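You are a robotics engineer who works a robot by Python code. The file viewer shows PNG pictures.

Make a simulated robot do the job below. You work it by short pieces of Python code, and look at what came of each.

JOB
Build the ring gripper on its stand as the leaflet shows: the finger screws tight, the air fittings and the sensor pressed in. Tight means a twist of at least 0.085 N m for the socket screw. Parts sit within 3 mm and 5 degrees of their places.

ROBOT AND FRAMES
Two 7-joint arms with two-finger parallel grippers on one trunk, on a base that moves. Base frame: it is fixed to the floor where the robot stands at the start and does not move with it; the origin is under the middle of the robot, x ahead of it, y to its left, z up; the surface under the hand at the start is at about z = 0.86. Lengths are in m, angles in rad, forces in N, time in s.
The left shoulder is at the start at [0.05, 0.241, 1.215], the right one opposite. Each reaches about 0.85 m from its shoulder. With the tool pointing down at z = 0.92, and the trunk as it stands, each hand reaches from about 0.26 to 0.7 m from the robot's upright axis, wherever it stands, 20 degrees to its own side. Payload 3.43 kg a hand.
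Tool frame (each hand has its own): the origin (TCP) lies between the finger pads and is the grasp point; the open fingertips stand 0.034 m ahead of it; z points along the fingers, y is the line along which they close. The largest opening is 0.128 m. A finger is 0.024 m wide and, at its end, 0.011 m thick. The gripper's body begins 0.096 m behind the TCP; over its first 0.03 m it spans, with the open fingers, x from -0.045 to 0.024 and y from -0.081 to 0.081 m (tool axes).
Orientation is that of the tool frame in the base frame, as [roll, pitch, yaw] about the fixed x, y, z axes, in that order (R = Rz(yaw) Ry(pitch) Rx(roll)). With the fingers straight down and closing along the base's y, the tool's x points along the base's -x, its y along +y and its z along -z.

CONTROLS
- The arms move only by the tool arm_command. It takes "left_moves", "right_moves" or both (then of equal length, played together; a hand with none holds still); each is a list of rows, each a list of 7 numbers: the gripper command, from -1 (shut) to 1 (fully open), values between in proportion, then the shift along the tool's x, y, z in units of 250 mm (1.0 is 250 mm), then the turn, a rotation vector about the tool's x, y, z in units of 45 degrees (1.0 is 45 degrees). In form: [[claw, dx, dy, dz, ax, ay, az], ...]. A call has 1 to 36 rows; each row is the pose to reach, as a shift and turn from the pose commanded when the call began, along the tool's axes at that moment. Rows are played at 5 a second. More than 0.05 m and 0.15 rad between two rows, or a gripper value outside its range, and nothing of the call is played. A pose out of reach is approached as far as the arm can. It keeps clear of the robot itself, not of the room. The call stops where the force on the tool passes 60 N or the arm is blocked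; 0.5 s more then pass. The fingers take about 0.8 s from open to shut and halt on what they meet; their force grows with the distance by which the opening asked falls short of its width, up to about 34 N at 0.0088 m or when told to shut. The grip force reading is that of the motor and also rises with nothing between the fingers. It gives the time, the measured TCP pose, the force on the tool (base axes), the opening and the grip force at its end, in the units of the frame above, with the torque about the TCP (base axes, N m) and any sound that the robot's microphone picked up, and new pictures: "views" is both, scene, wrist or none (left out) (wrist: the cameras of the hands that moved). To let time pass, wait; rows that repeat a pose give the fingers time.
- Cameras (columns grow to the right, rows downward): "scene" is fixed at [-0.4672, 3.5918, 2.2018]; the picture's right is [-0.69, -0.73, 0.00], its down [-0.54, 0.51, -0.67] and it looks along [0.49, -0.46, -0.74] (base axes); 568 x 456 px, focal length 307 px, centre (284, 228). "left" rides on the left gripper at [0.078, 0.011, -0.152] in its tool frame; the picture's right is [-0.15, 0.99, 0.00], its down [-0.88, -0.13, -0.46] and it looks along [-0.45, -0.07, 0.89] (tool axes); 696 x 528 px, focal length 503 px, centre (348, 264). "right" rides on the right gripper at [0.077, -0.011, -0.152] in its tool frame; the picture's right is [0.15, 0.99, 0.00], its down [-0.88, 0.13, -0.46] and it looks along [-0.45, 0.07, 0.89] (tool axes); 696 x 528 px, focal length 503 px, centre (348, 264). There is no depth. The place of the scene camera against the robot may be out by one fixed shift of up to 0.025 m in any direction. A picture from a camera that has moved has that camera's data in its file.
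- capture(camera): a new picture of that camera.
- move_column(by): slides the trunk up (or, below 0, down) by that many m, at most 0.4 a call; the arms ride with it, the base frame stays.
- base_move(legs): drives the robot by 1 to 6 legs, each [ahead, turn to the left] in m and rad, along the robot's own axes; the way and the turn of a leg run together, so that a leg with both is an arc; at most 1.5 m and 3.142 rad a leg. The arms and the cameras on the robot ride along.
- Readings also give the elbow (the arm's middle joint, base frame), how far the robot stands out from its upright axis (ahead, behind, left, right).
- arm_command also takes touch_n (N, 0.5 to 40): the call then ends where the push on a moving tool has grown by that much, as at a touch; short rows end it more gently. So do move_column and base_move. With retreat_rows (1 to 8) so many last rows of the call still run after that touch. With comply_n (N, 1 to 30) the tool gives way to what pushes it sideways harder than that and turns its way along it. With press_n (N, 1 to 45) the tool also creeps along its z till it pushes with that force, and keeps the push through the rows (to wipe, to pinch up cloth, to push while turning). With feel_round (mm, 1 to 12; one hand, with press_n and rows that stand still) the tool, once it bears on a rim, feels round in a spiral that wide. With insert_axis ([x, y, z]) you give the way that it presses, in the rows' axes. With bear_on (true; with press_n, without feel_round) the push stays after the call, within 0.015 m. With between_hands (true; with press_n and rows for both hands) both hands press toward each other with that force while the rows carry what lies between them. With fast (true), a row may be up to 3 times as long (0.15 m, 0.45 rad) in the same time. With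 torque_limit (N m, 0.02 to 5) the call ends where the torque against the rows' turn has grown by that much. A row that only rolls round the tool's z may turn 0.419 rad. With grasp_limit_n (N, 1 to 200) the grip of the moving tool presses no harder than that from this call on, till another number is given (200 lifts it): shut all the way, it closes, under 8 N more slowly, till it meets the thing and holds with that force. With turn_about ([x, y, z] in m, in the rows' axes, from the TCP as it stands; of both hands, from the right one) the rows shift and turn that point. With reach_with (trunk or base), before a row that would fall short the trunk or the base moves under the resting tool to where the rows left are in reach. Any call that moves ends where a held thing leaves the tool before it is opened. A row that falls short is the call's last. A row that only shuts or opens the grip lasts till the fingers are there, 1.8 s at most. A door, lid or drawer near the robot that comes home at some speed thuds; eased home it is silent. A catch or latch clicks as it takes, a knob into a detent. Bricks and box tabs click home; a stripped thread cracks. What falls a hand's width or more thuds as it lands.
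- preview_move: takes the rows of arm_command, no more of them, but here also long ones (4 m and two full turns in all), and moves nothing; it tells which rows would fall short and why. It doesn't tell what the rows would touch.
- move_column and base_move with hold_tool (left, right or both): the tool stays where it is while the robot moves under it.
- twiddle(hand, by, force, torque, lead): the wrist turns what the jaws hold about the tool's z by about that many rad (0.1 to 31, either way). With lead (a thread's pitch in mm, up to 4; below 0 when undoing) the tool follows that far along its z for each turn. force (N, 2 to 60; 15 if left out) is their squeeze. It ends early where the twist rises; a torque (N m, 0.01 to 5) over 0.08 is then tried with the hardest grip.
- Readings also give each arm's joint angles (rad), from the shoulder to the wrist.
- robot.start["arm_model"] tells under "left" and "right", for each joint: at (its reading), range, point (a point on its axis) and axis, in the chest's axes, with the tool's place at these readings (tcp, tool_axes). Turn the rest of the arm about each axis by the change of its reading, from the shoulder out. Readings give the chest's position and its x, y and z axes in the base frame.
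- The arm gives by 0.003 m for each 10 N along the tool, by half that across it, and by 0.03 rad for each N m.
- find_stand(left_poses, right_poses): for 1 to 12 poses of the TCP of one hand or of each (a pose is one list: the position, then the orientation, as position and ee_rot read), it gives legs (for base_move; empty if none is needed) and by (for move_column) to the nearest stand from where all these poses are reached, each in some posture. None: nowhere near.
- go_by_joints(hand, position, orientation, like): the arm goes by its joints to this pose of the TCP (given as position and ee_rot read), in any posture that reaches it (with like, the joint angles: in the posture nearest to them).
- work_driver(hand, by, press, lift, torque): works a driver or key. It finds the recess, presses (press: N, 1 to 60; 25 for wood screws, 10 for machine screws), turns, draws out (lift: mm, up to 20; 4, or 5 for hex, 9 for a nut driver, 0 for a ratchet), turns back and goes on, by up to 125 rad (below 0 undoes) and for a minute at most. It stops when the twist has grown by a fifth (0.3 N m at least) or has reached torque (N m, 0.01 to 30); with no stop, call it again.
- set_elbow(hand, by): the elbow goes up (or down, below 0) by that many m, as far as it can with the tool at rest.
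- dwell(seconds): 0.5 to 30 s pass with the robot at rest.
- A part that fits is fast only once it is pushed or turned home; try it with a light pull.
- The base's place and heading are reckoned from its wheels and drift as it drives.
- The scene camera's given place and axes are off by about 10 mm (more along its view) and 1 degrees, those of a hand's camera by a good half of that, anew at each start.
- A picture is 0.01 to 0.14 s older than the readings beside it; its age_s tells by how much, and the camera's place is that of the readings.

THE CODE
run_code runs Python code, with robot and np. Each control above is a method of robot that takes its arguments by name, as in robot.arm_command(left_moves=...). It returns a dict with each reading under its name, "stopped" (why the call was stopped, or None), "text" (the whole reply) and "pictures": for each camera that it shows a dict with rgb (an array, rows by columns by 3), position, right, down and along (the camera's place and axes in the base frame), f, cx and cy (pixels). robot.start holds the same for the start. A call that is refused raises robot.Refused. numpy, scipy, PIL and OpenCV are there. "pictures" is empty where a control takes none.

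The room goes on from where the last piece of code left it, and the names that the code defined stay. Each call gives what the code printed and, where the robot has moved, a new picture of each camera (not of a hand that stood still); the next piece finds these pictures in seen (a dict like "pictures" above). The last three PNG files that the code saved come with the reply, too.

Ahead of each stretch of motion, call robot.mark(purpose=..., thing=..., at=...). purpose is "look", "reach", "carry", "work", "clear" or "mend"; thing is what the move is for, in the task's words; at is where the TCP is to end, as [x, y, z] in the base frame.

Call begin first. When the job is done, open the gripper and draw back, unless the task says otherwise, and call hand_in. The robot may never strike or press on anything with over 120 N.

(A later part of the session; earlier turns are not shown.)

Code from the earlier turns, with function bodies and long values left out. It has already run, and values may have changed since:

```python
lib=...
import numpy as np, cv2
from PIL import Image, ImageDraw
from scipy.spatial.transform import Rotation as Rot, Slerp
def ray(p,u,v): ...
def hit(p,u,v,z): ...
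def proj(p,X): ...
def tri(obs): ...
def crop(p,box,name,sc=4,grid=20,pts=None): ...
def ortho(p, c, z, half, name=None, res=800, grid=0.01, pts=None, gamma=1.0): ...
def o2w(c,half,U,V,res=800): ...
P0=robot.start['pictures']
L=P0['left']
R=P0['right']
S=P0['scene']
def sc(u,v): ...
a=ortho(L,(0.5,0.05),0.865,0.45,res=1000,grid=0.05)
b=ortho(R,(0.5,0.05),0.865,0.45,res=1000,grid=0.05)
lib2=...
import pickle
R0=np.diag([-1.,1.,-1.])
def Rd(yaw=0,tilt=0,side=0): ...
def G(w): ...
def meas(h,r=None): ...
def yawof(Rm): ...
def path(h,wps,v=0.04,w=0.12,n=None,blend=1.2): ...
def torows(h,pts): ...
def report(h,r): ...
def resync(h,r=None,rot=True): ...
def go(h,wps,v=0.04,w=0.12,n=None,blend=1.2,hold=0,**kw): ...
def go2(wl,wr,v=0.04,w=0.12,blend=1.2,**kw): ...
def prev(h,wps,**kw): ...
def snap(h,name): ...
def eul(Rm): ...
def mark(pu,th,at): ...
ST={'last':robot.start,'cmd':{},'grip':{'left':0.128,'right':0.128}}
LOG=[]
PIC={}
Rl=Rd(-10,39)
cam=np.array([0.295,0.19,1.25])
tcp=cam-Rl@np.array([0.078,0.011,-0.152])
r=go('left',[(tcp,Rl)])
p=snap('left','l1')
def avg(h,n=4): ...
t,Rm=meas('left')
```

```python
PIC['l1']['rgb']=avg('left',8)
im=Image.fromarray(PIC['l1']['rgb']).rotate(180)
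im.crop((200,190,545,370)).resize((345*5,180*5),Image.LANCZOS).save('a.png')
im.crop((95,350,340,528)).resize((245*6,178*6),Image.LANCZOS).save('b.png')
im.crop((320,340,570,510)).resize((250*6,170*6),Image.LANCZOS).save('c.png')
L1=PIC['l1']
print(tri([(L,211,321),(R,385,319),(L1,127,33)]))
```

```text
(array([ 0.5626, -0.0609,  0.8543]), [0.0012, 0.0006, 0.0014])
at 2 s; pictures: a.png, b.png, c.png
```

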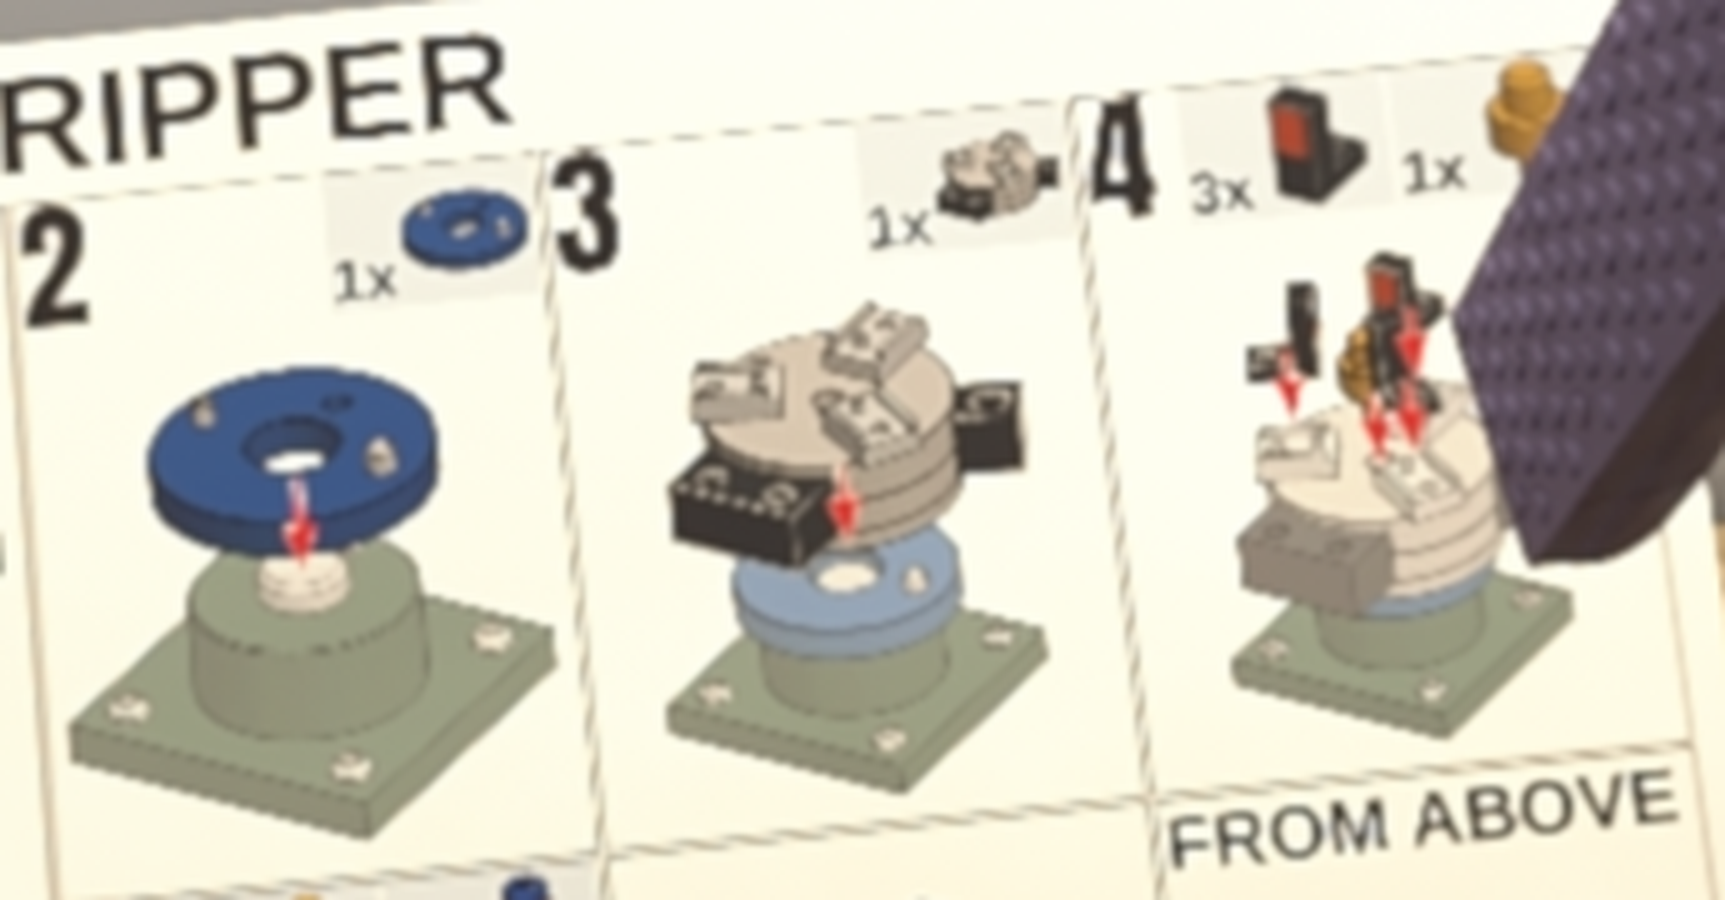

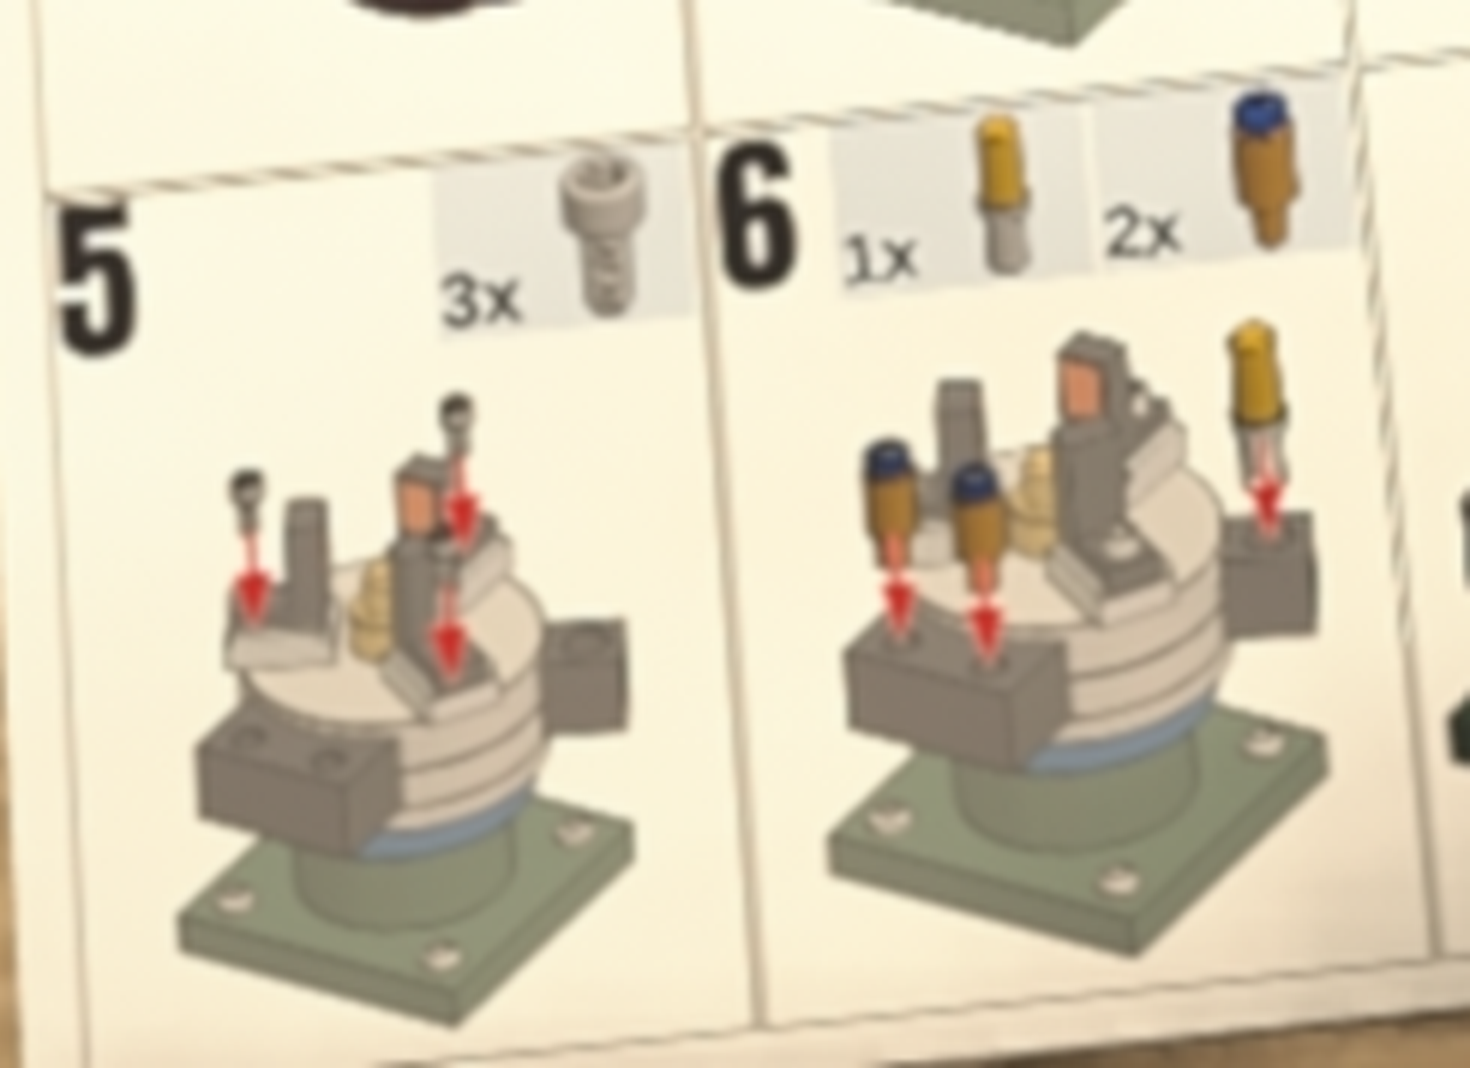

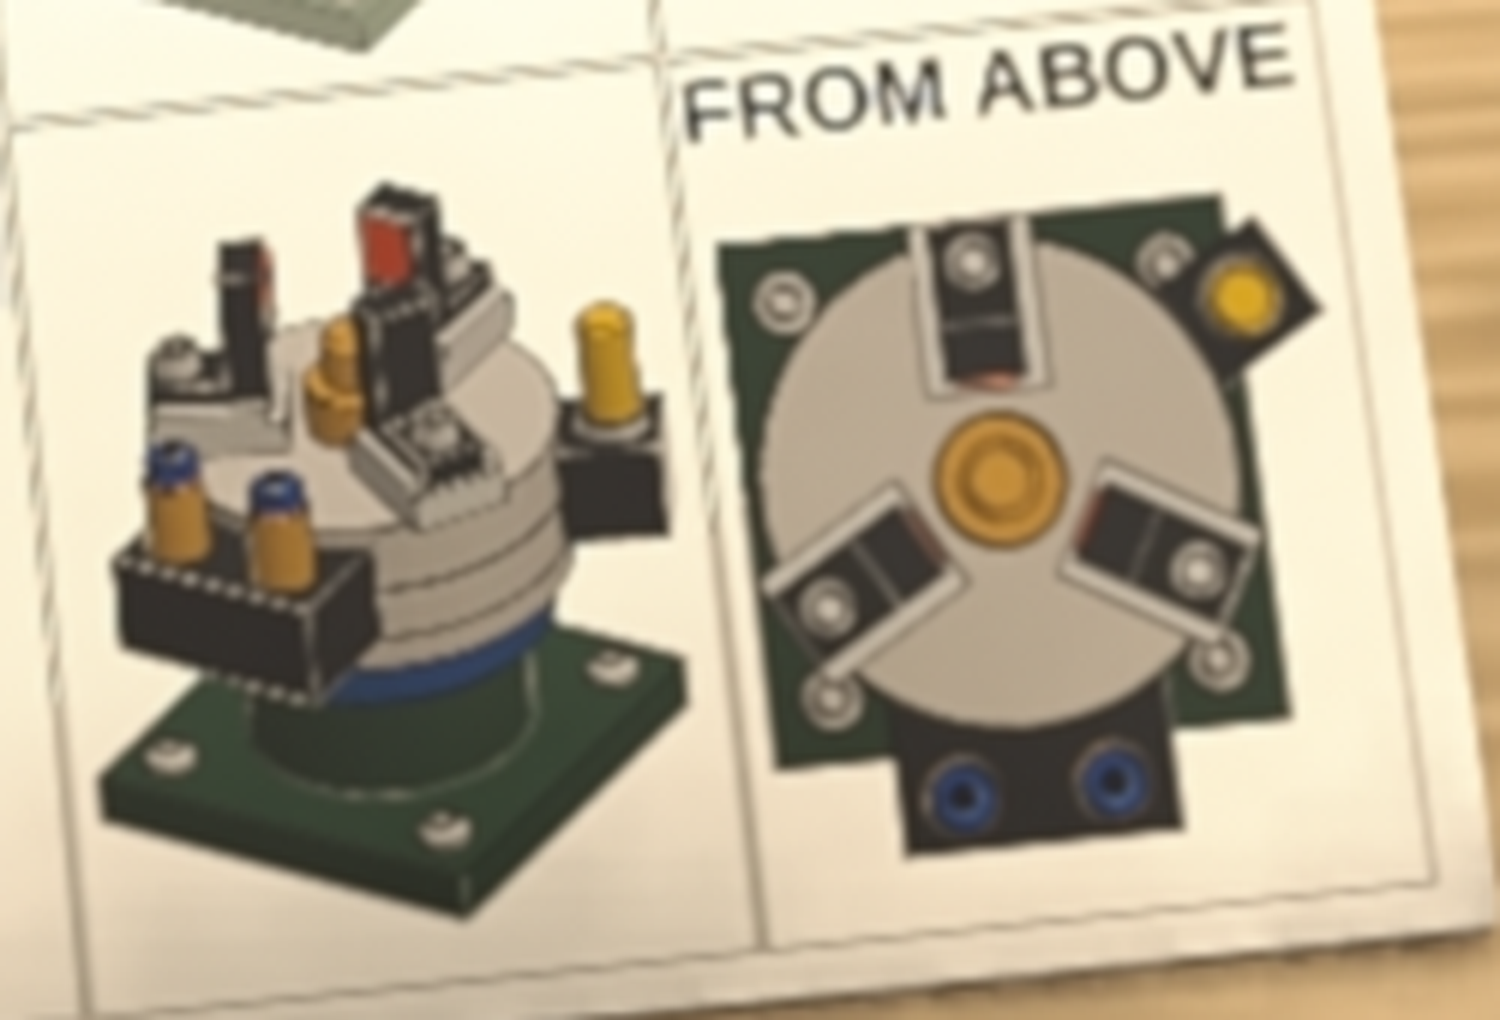

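```python
t=np.array([0.525,0.53,1.14]);Rl=Rd(-28,17)
r=prev('left',[(t,Rl)])
if 'every row is in reach' in r['text']:
    mark('reach','flange',t)
    r=go('left',[(t,Rl)])
    p=snap('left','l2')
    Image.fromarray(p['rgb']).rotate(180).resize((1392,1056),Image.LANCZOS).save('a.png')
```

```text
13 every row is in reach
left t 5.4 pos [0.5254 0.5294 1.1396] yaw -28.0 z [ 0.257 -0.14  -0.956] F [-0.6, 0.4, -0.8] T [0.01, 0.01, 0.01] w 0.1282 gf 0.2 stop None
   q [1.909, 1.155, -1.557, 1.066, 1.698, -1.669, -0.545] cmd-meas [-0.4  0.6  0.4] chest [0.0002, 0.001, 1.2159]
    ["left joints allow a turn about the tool's z of: [2.443, -3.491]"]
at 5 s; pictures: scene, left, a.png
```

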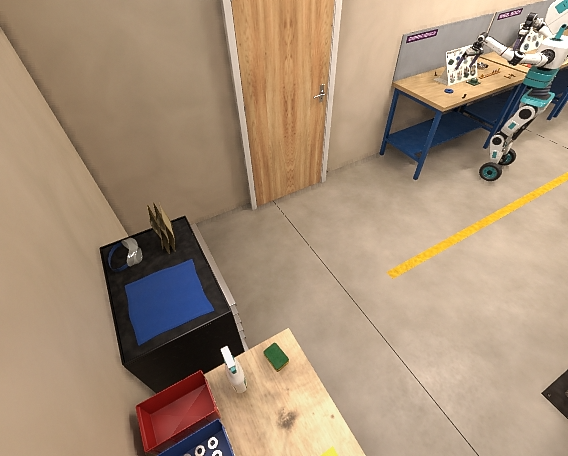

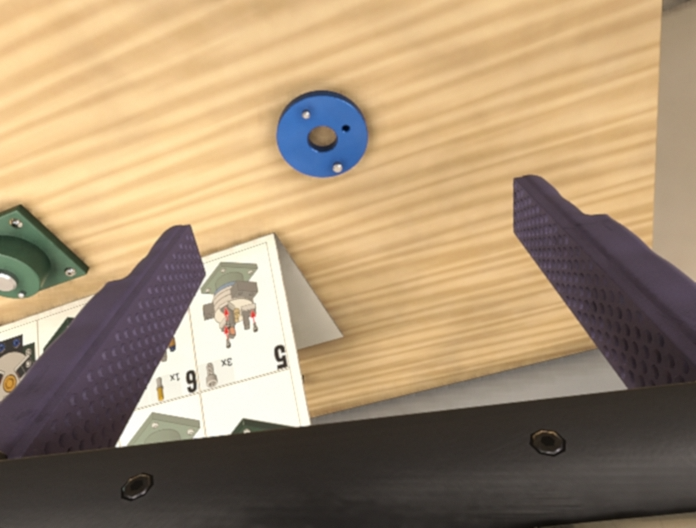

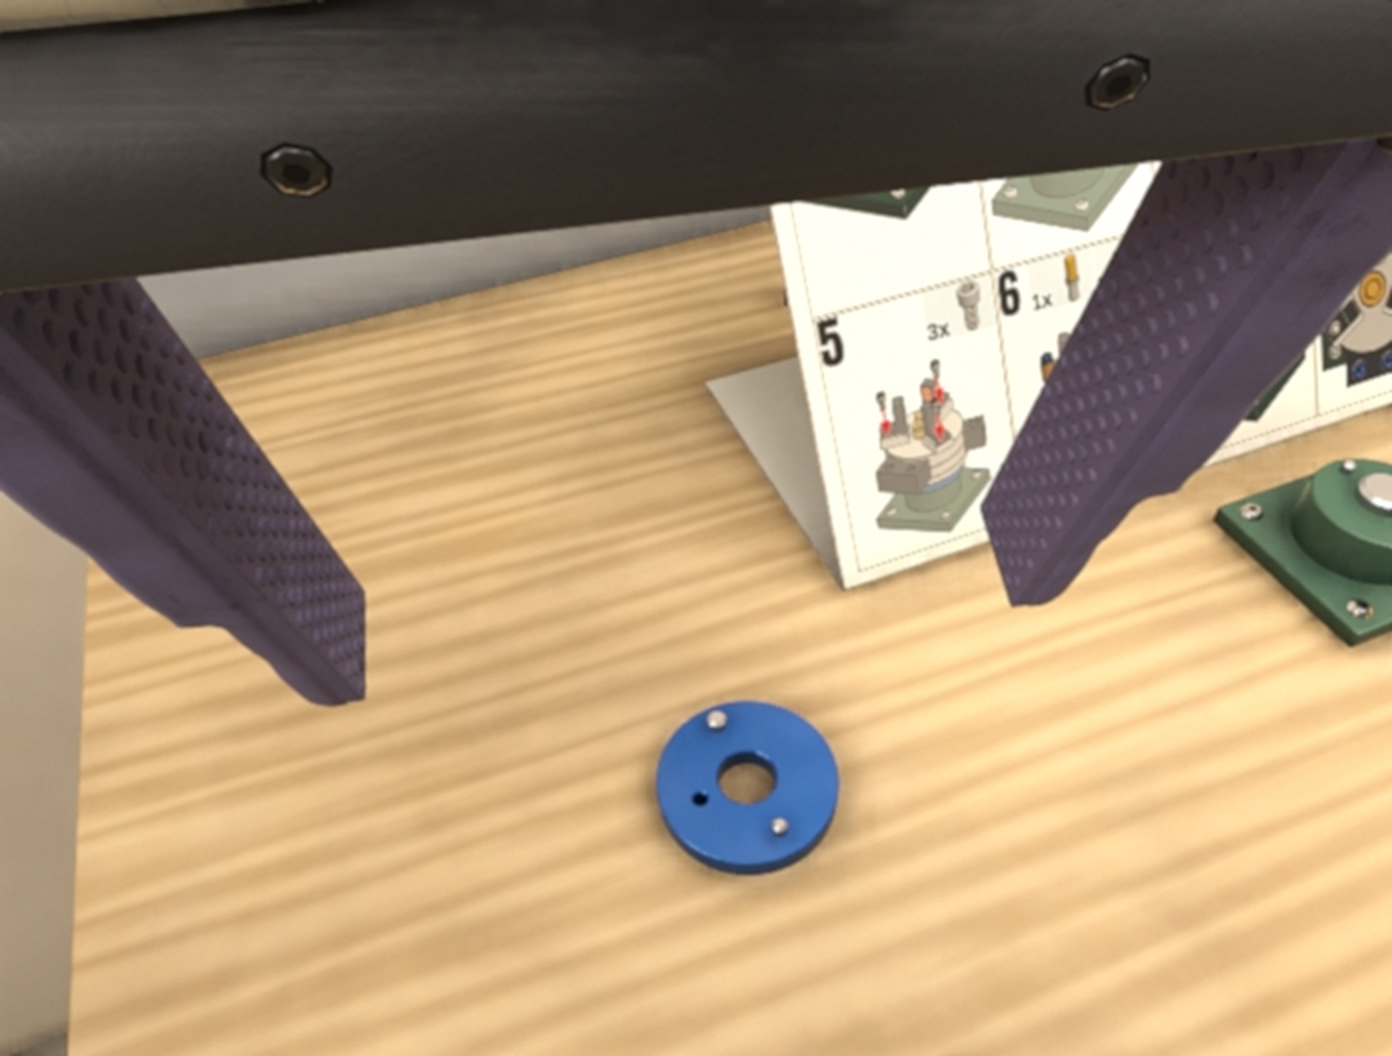

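```python
L2=PIC['l2']; L2['rgb']=avg('left',6)
zt=0.854
print('f2',hit(L2,303,378,zt+0.004),'leaf base rear',hit(L2,343,336,zt),'leaf BL',hit(L2,273,234,zt),tri([(L2,273,234),(L,582,353)]))
print('flange',hit(L2,322,137,zt+0.012),hit(L2,346,128,zt+0.012),hit(L2,277,137,zt+.012),hit(L2,368,137,zt+.012))
print('back wall',hit(L2,315,416,zt),hit(L2,590,349,zt),'left edge',hit(L2,661,10,zt),hit(L2,653,240,zt))
# leaflet top right corner: on the plane v=const
U=np.array([0.969,-0.246,0]);V=np.array([0.246,0.969,0])
o,d=ray(L1,172,361); c=np.array([0.5626,-0.0609,0.854]); s_=((c-o)@V)/(d@V); X=o+s_*d; print('top right',X,X@U,c@U)
crop(L2,(260,340,340,420),'a.png',sc=8)
ortho(L2,(0.6,0.48),zt+0.012,0.06,'b.png')
for nm,pp in [('f2',[0.9,0.24,0.9]),('flange',[0.6,0.48,0.89]),('f1',[0.43,0.53,0.9])]:
    print(nm,robot.find_stand(left_poses=[pp+eul(Rd(-20))])['text'])
print(robot.find_stand(right_poses=[[0.62,-0.3,0.9]+eul(Rd(0))])['text'])
print(robot.find_stand(right_poses=[[0.515,0.125,0.96]+eul(Rd(0))])['text'])
sc_=np.mean([robot.capture(camera='scene')['pictures']['scene']['rgb'].astype(float) for _ in range(6)],0).astype('u1')
Image.fromarray(sc_).crop((420,30,568,190)).resize((148*8,160*8),Image.BICUBIC).save('c.png')
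```

```text
f2 [0.8909 0.2016 0.858 ] leaf base rear [0.8538 0.2994 0.854 ] leaf BL [0.668  0.3444 0.854 ] (array([0.6614, 0.3509, 0.8641]), [0.0005, 0.0005])
flange [0.6039 0.4601 0.866 ] [0.6096 0.482  0.866 ] [0.5801 0.4288 0.866 ] [0.6284 0.4923 0.866 ]
back wall [0.9892 0.1449 0.854 ] [1.0924 0.5493 0.854 ] left edge [0.6817 0.7326 0.854 ] [0.9323 0.6696 0.854 ]
top right [ 0.7121 -0.0988  1.121 ] 0.714306968822699 0.5601408
f2 legs: [[0.0, 1.19], [0.4039, 0.0], [0.0, -2.761]]
by: -0.1
flange legs: [[0.0, 1.107], [0.1677, 0.0], [0.0, -1.107]]
by: 0.0
f1 legs: []
by: 0.0
legs: [[0.075, 0.0], [0.0, 0.262]]
by: 0.0
legs: [[0.0, 0.785], [0.1061, 0.0], [0.0, -0.785]]
by: 0.0
at 5 s; pictures: scene, a.png, b.png, c.png
```

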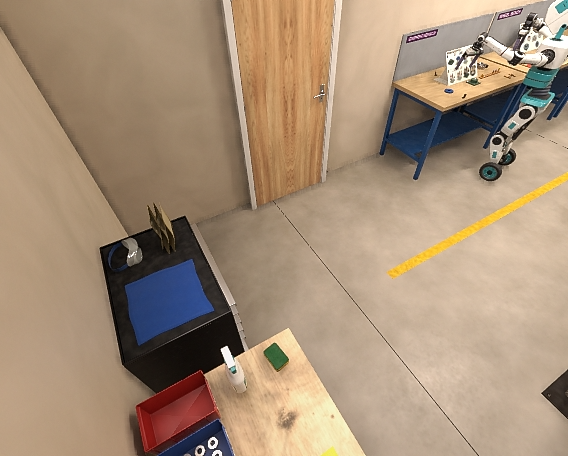

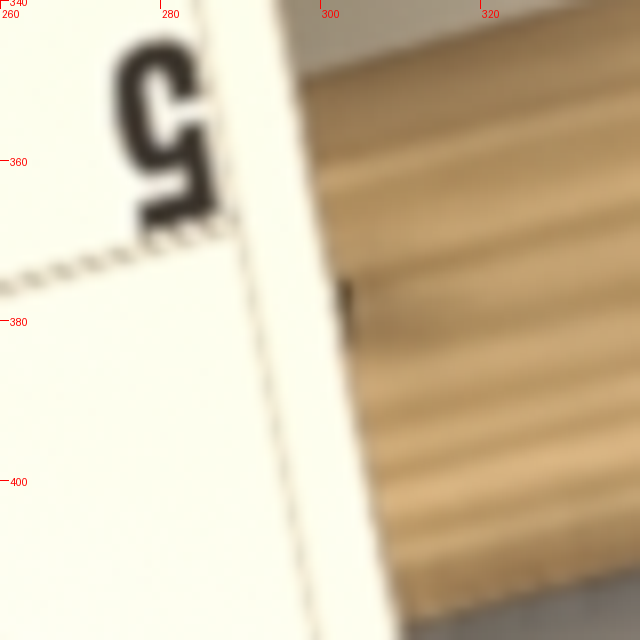

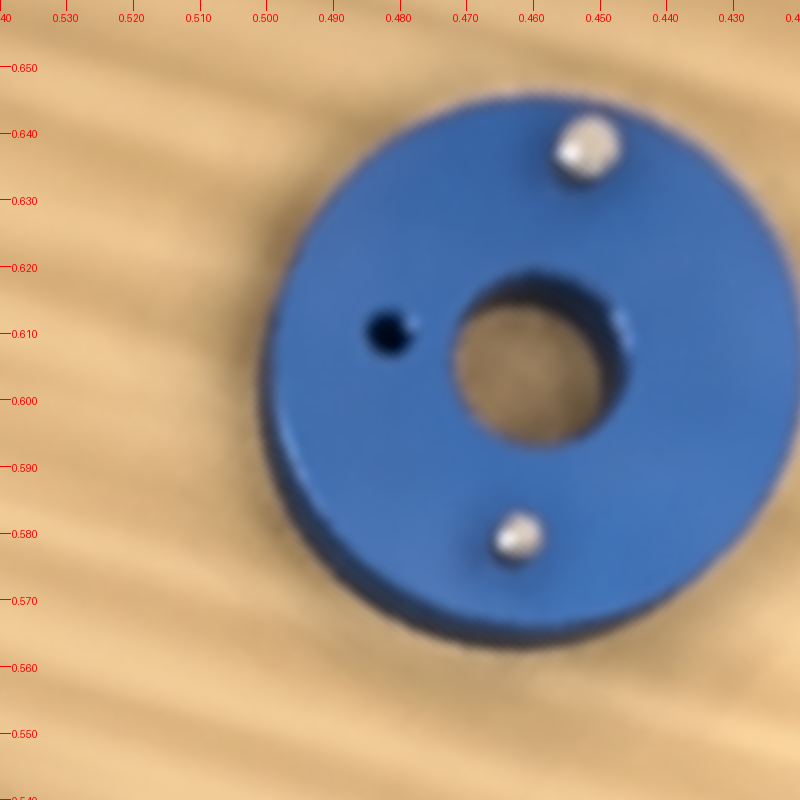

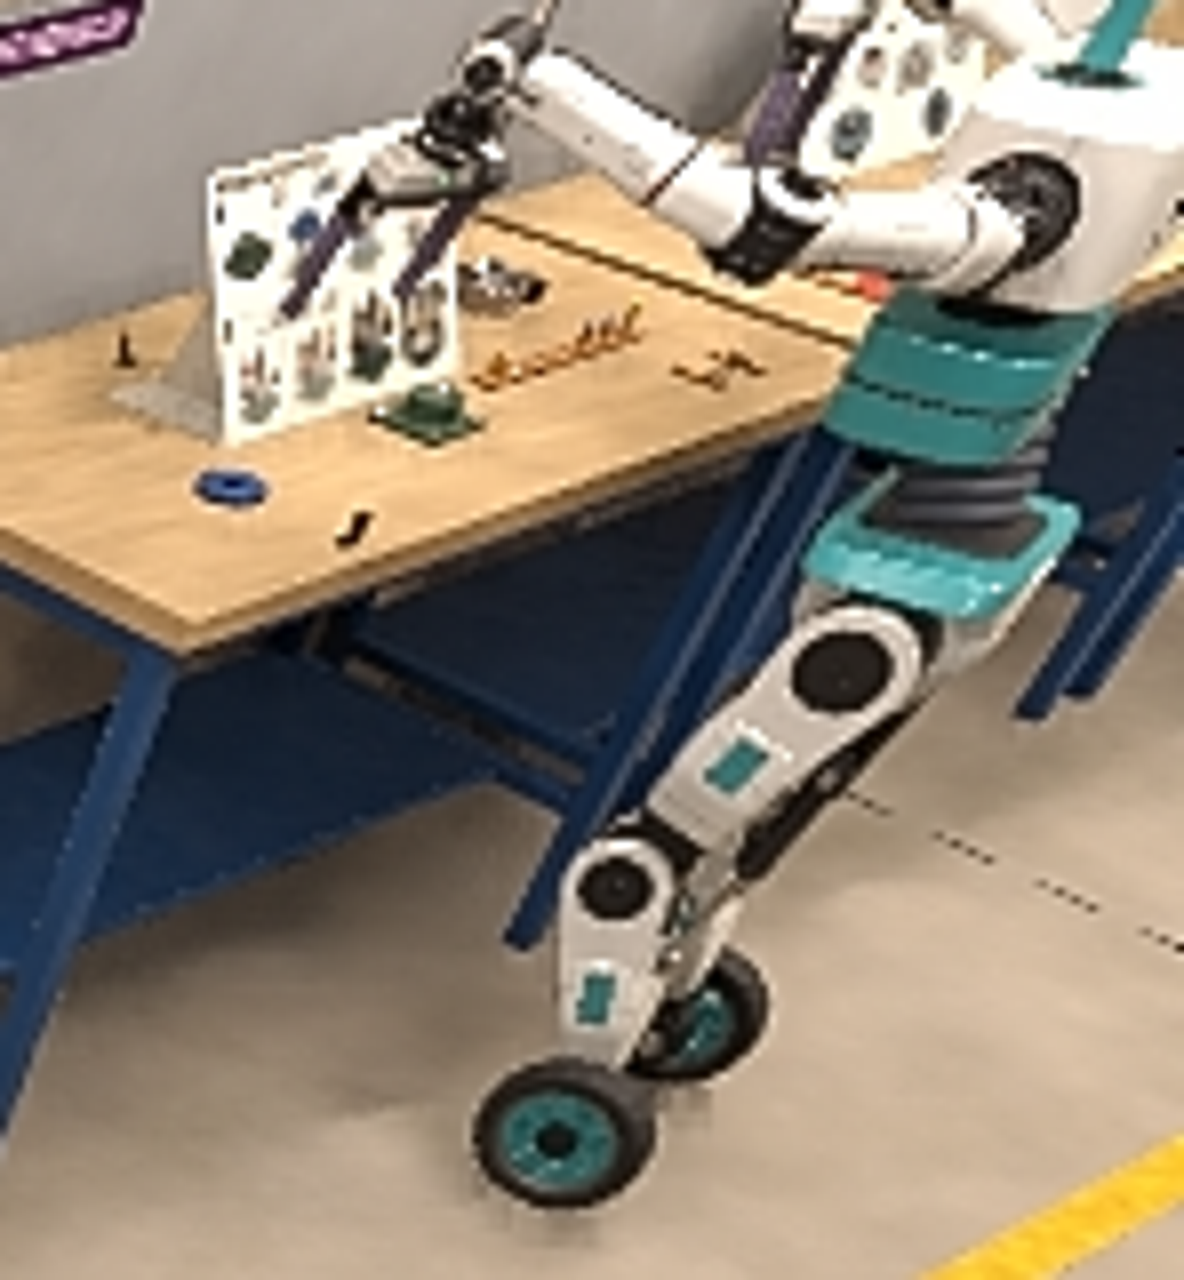

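```python
for k in ['l0','l1','l2','r0']:
    p=PIC[k]
    for nm in ['meas','cmd']:
        t,Rm=p[nm]; print(k,nm,Rm.T@(p['position']-t),Rm.T@p['right'],Rm.T@p['along'])
for yaw in [0,30,60]:
    prev('left',[([0.59,0.47,0.99],Rd(yaw)),([0.605,0.46,0.892],Rd(yaw))])
print('wheels',hit(S,420+565/8,30+1140/8,0.1),hit(S,420+700/8,30+1022/8,0.1))
for k in ['l0','r0']:
    p=PIC[k]; t,Rm=p['cmd']
    pts=[t+Rm@np.array([x,y,z]) for x in (-.012,0,.012) for y in (-.064,.064) for z in (0.034,0.0,-0.034)]
    crop(p,(0,120,696,528),k+'.png',sc=2,pts=proj(p,np.array(pts)))
```

```text
l0 meas [ 0.0768  0.0125 -0.1526] [-0.1474  0.9891 -0.0026] [-0.4494 -0.0646  0.8909]
l0 cmd [ 0.0771  0.0129 -0.1526] [-0.148   0.989  -0.0002] [-0.4503 -0.0672  0.8903]
l1 meas [ 0.0785  0.013  -0.153 ] [-0.1431  0.9898 -0.0005] [-0.4489 -0.0644  0.8913]
l1 cmd [ 0.0781  0.0136 -0.1525] [-0.1447  0.9895  0.0043] [-0.4491 -0.0695  0.8908]
l2 meas [ 0.079   0.0134 -0.1521] [-0.1451  0.9894 -0.0008] [-0.4485 -0.0651  0.8914]
l2 cmd [ 0.0785  0.0134 -0.1515] [-0.144   0.9895  0.0024] [-0.4488 -0.0675  0.8911]
r0 meas [ 0.076  -0.0089 -0.1528] [0.1461 0.9893 0.0006] [-0.4496  0.0658  0.8908]
r0 cmd [ 0.0762 -0.0095 -0.1528] [ 0.1445  0.9895 -0.001 ] [-0.4497  0.0665  0.8907]
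10 every row is in reach
14 every row is in reach
18 every row is in reach
wheels [-0.0517  0.0476  0.1   ] [-0.0719 -0.3783  0.1   ]
at 5 s; pictures: scene, l0.png, r0.png
```

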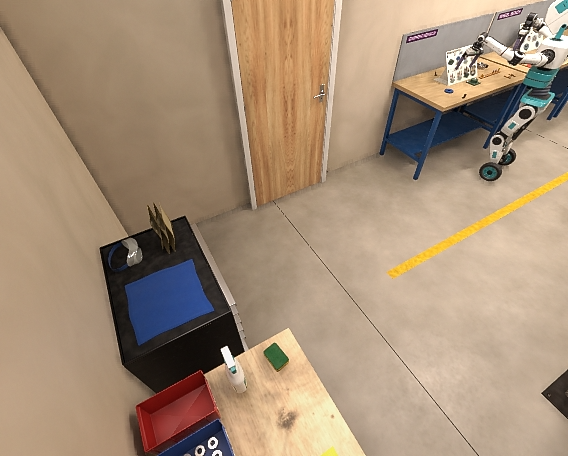

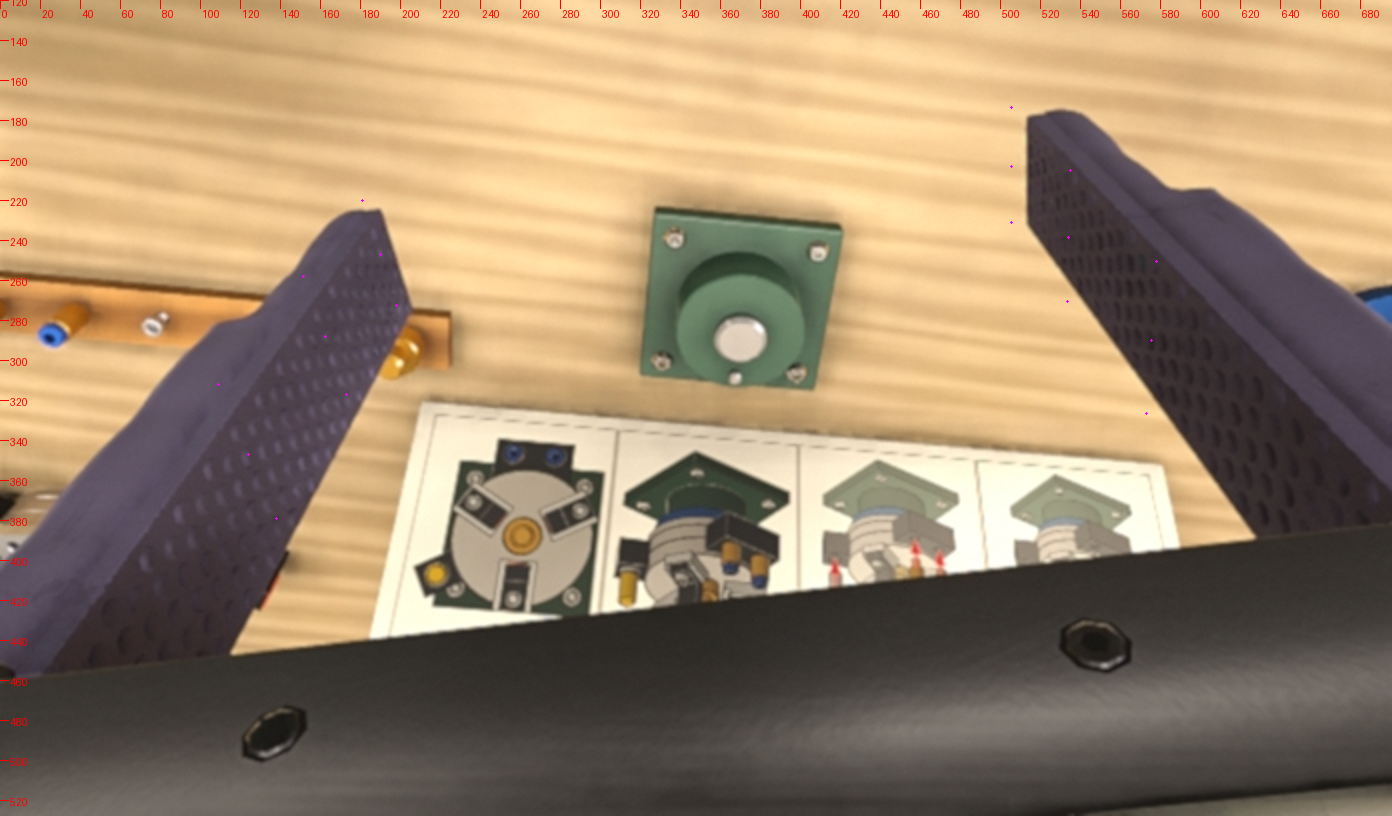

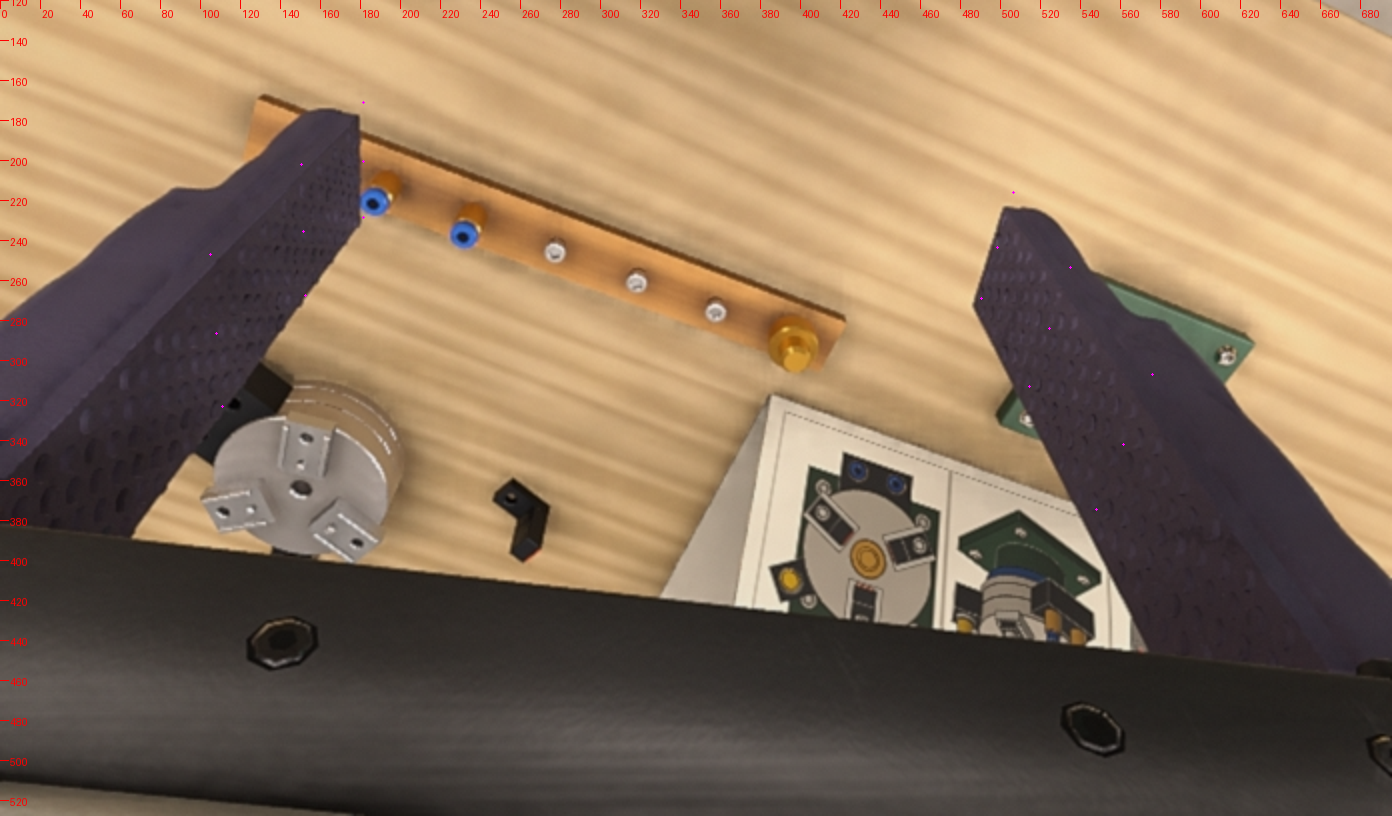

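```python
def snap(h,name,n=4):
    r=robot.capture(camera=h); p=dict(r['pictures'][h]); p['hand']=h; p['rgb']=avg(h,n)
    if h!='scene':
        p['meas']=meas(h); p['cmd']=ST['cmd'][h]; p['w']=ST['last'][h+'_gripper_width']; p['q']=ST['last'][h+'_joint angles']; p['chest']=ST['last']['chest position']
        for nm in ['meas','cmd']:
            t,Rm=p[nm]; print('  ',name,nm,Rm.T@(p['position']-t),Rm.T@p['right'],Rm.T@p['along'])
    PIC[name]=p; pickle.dump(p,open('pic_%s.pkl'%name,'wb')); return p
mark('reach','flange',[0.605,0.458,0.892])
r=go('left',[([0.585,0.452,0.985],Rd(40),0.108)])
p=snap('left','l3')
```

```text
left t 8.6 pos [0.5842 0.4517 0.9836] yaw 40.0 z [-0.002  0.002 -1.   ] F [0.0, -0.8, 0.0] T [0.01, -0.01, -0.02] w 0.1081 gf 0.0 stop None
   q [1.63, 0.78, -1.686, 0.829, 1.649, -1.546, 0.744] cmd-meas [0.8 0.3 1.4] chest [0.0003, 0.001, 1.2155]
    ["left joints allow a turn about the tool's z of: [3.665, -2.269]"]
   l3 meas [ 0.0761  0.0124 -0.1522] [-0.1476  0.9891  0.0012] [-0.4513 -0.0684  0.8897]
   l3 cmd [ 0.0769  0.0123 -0.1508] [-0.1471  0.9891 -0.0014] [-0.4513 -0.0659  0.8899]
at 9 s; pictures: scene, left
```

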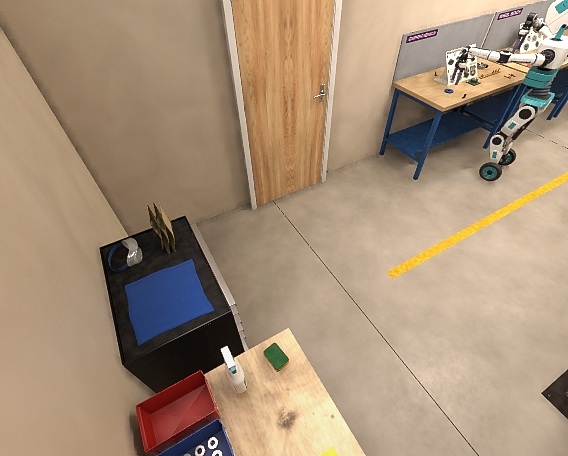

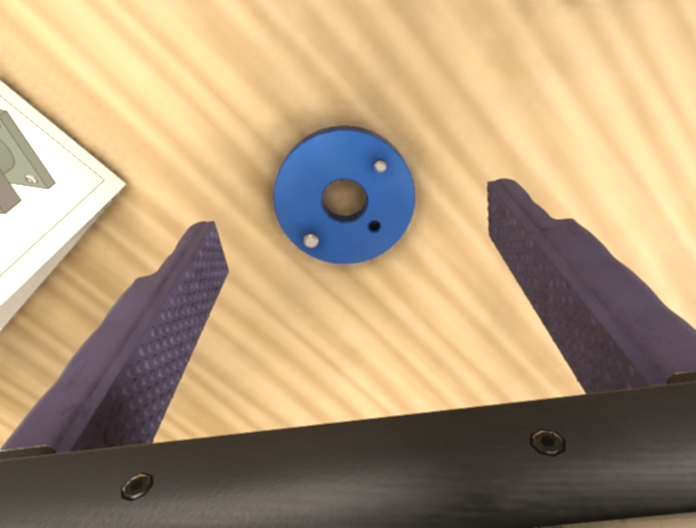

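```python
def patches(lst,name,h=12,sc=10,cols=6,gamma=1.0):
    n=len(lst); rows=-(-n//cols); W=2*h*sc
    out=Image.new('RGB',(cols*(W+4),rows*(W+4)),'white')
    for i,it in enumerate(lst):
        k,u,v=it[:3]; p=PIC[k]
        g=(np.arange(W)+0.5)/sc-h
        X,Y=np.meshgrid(u+g-0.5,v+g-0.5)
        im=cv2.remap(p['rgb'],X.astype('f4'),Y.astype('f4'),cv2.INTER_CUBIC)
        if gamma!=1: im=(255*(im/255.)**gamma).astype('u1')
        im=Image.fromarray(im); d=ImageDraw.Draw(im); c=W/2
        d.line([(c-6,c),(c+6,c)],fill='red'); d.line([(c,c-6),(c,c+6)],fill='red')
        d.text((2,2),'%d %s %.1f %.1f'%(i,k,u,v),fill='magenta')
        out.paste(im,((i%cols)*(W+4),(i//cols)*(W+4)))
    out.save(name)
lst=[('l0',190,225),('l0',205.5,274),('l0',513.5,178),('l0',514,232),('l0',137.5,486),('l0',547.5,442),
('l3',213.5,222),('l3',228.5,271),('l3',487.5,182),('l3',489.5,235),('r0',141,441),('r0',546.5,484),
('r0',179.5,177.5),('r0',180,231.5),('r0',501.5,223.5),('r0',486.5,272),
('l2',346,128.5),('l3',374,226.5),('l2',306,115),('l3',380,166.5),('l2',337.5,168),('l3',311,241),('l2',273.5,233.5),('l3',126,184.5),
('l0',581,352.5),('l0',211,320.5),('r0',385,317),('l1',127,33),('l0',327.5,223.5),('l0',421,232.5)]
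patches(lst,'a.png')
```

```text
at 9 s; pictures: a.png
```

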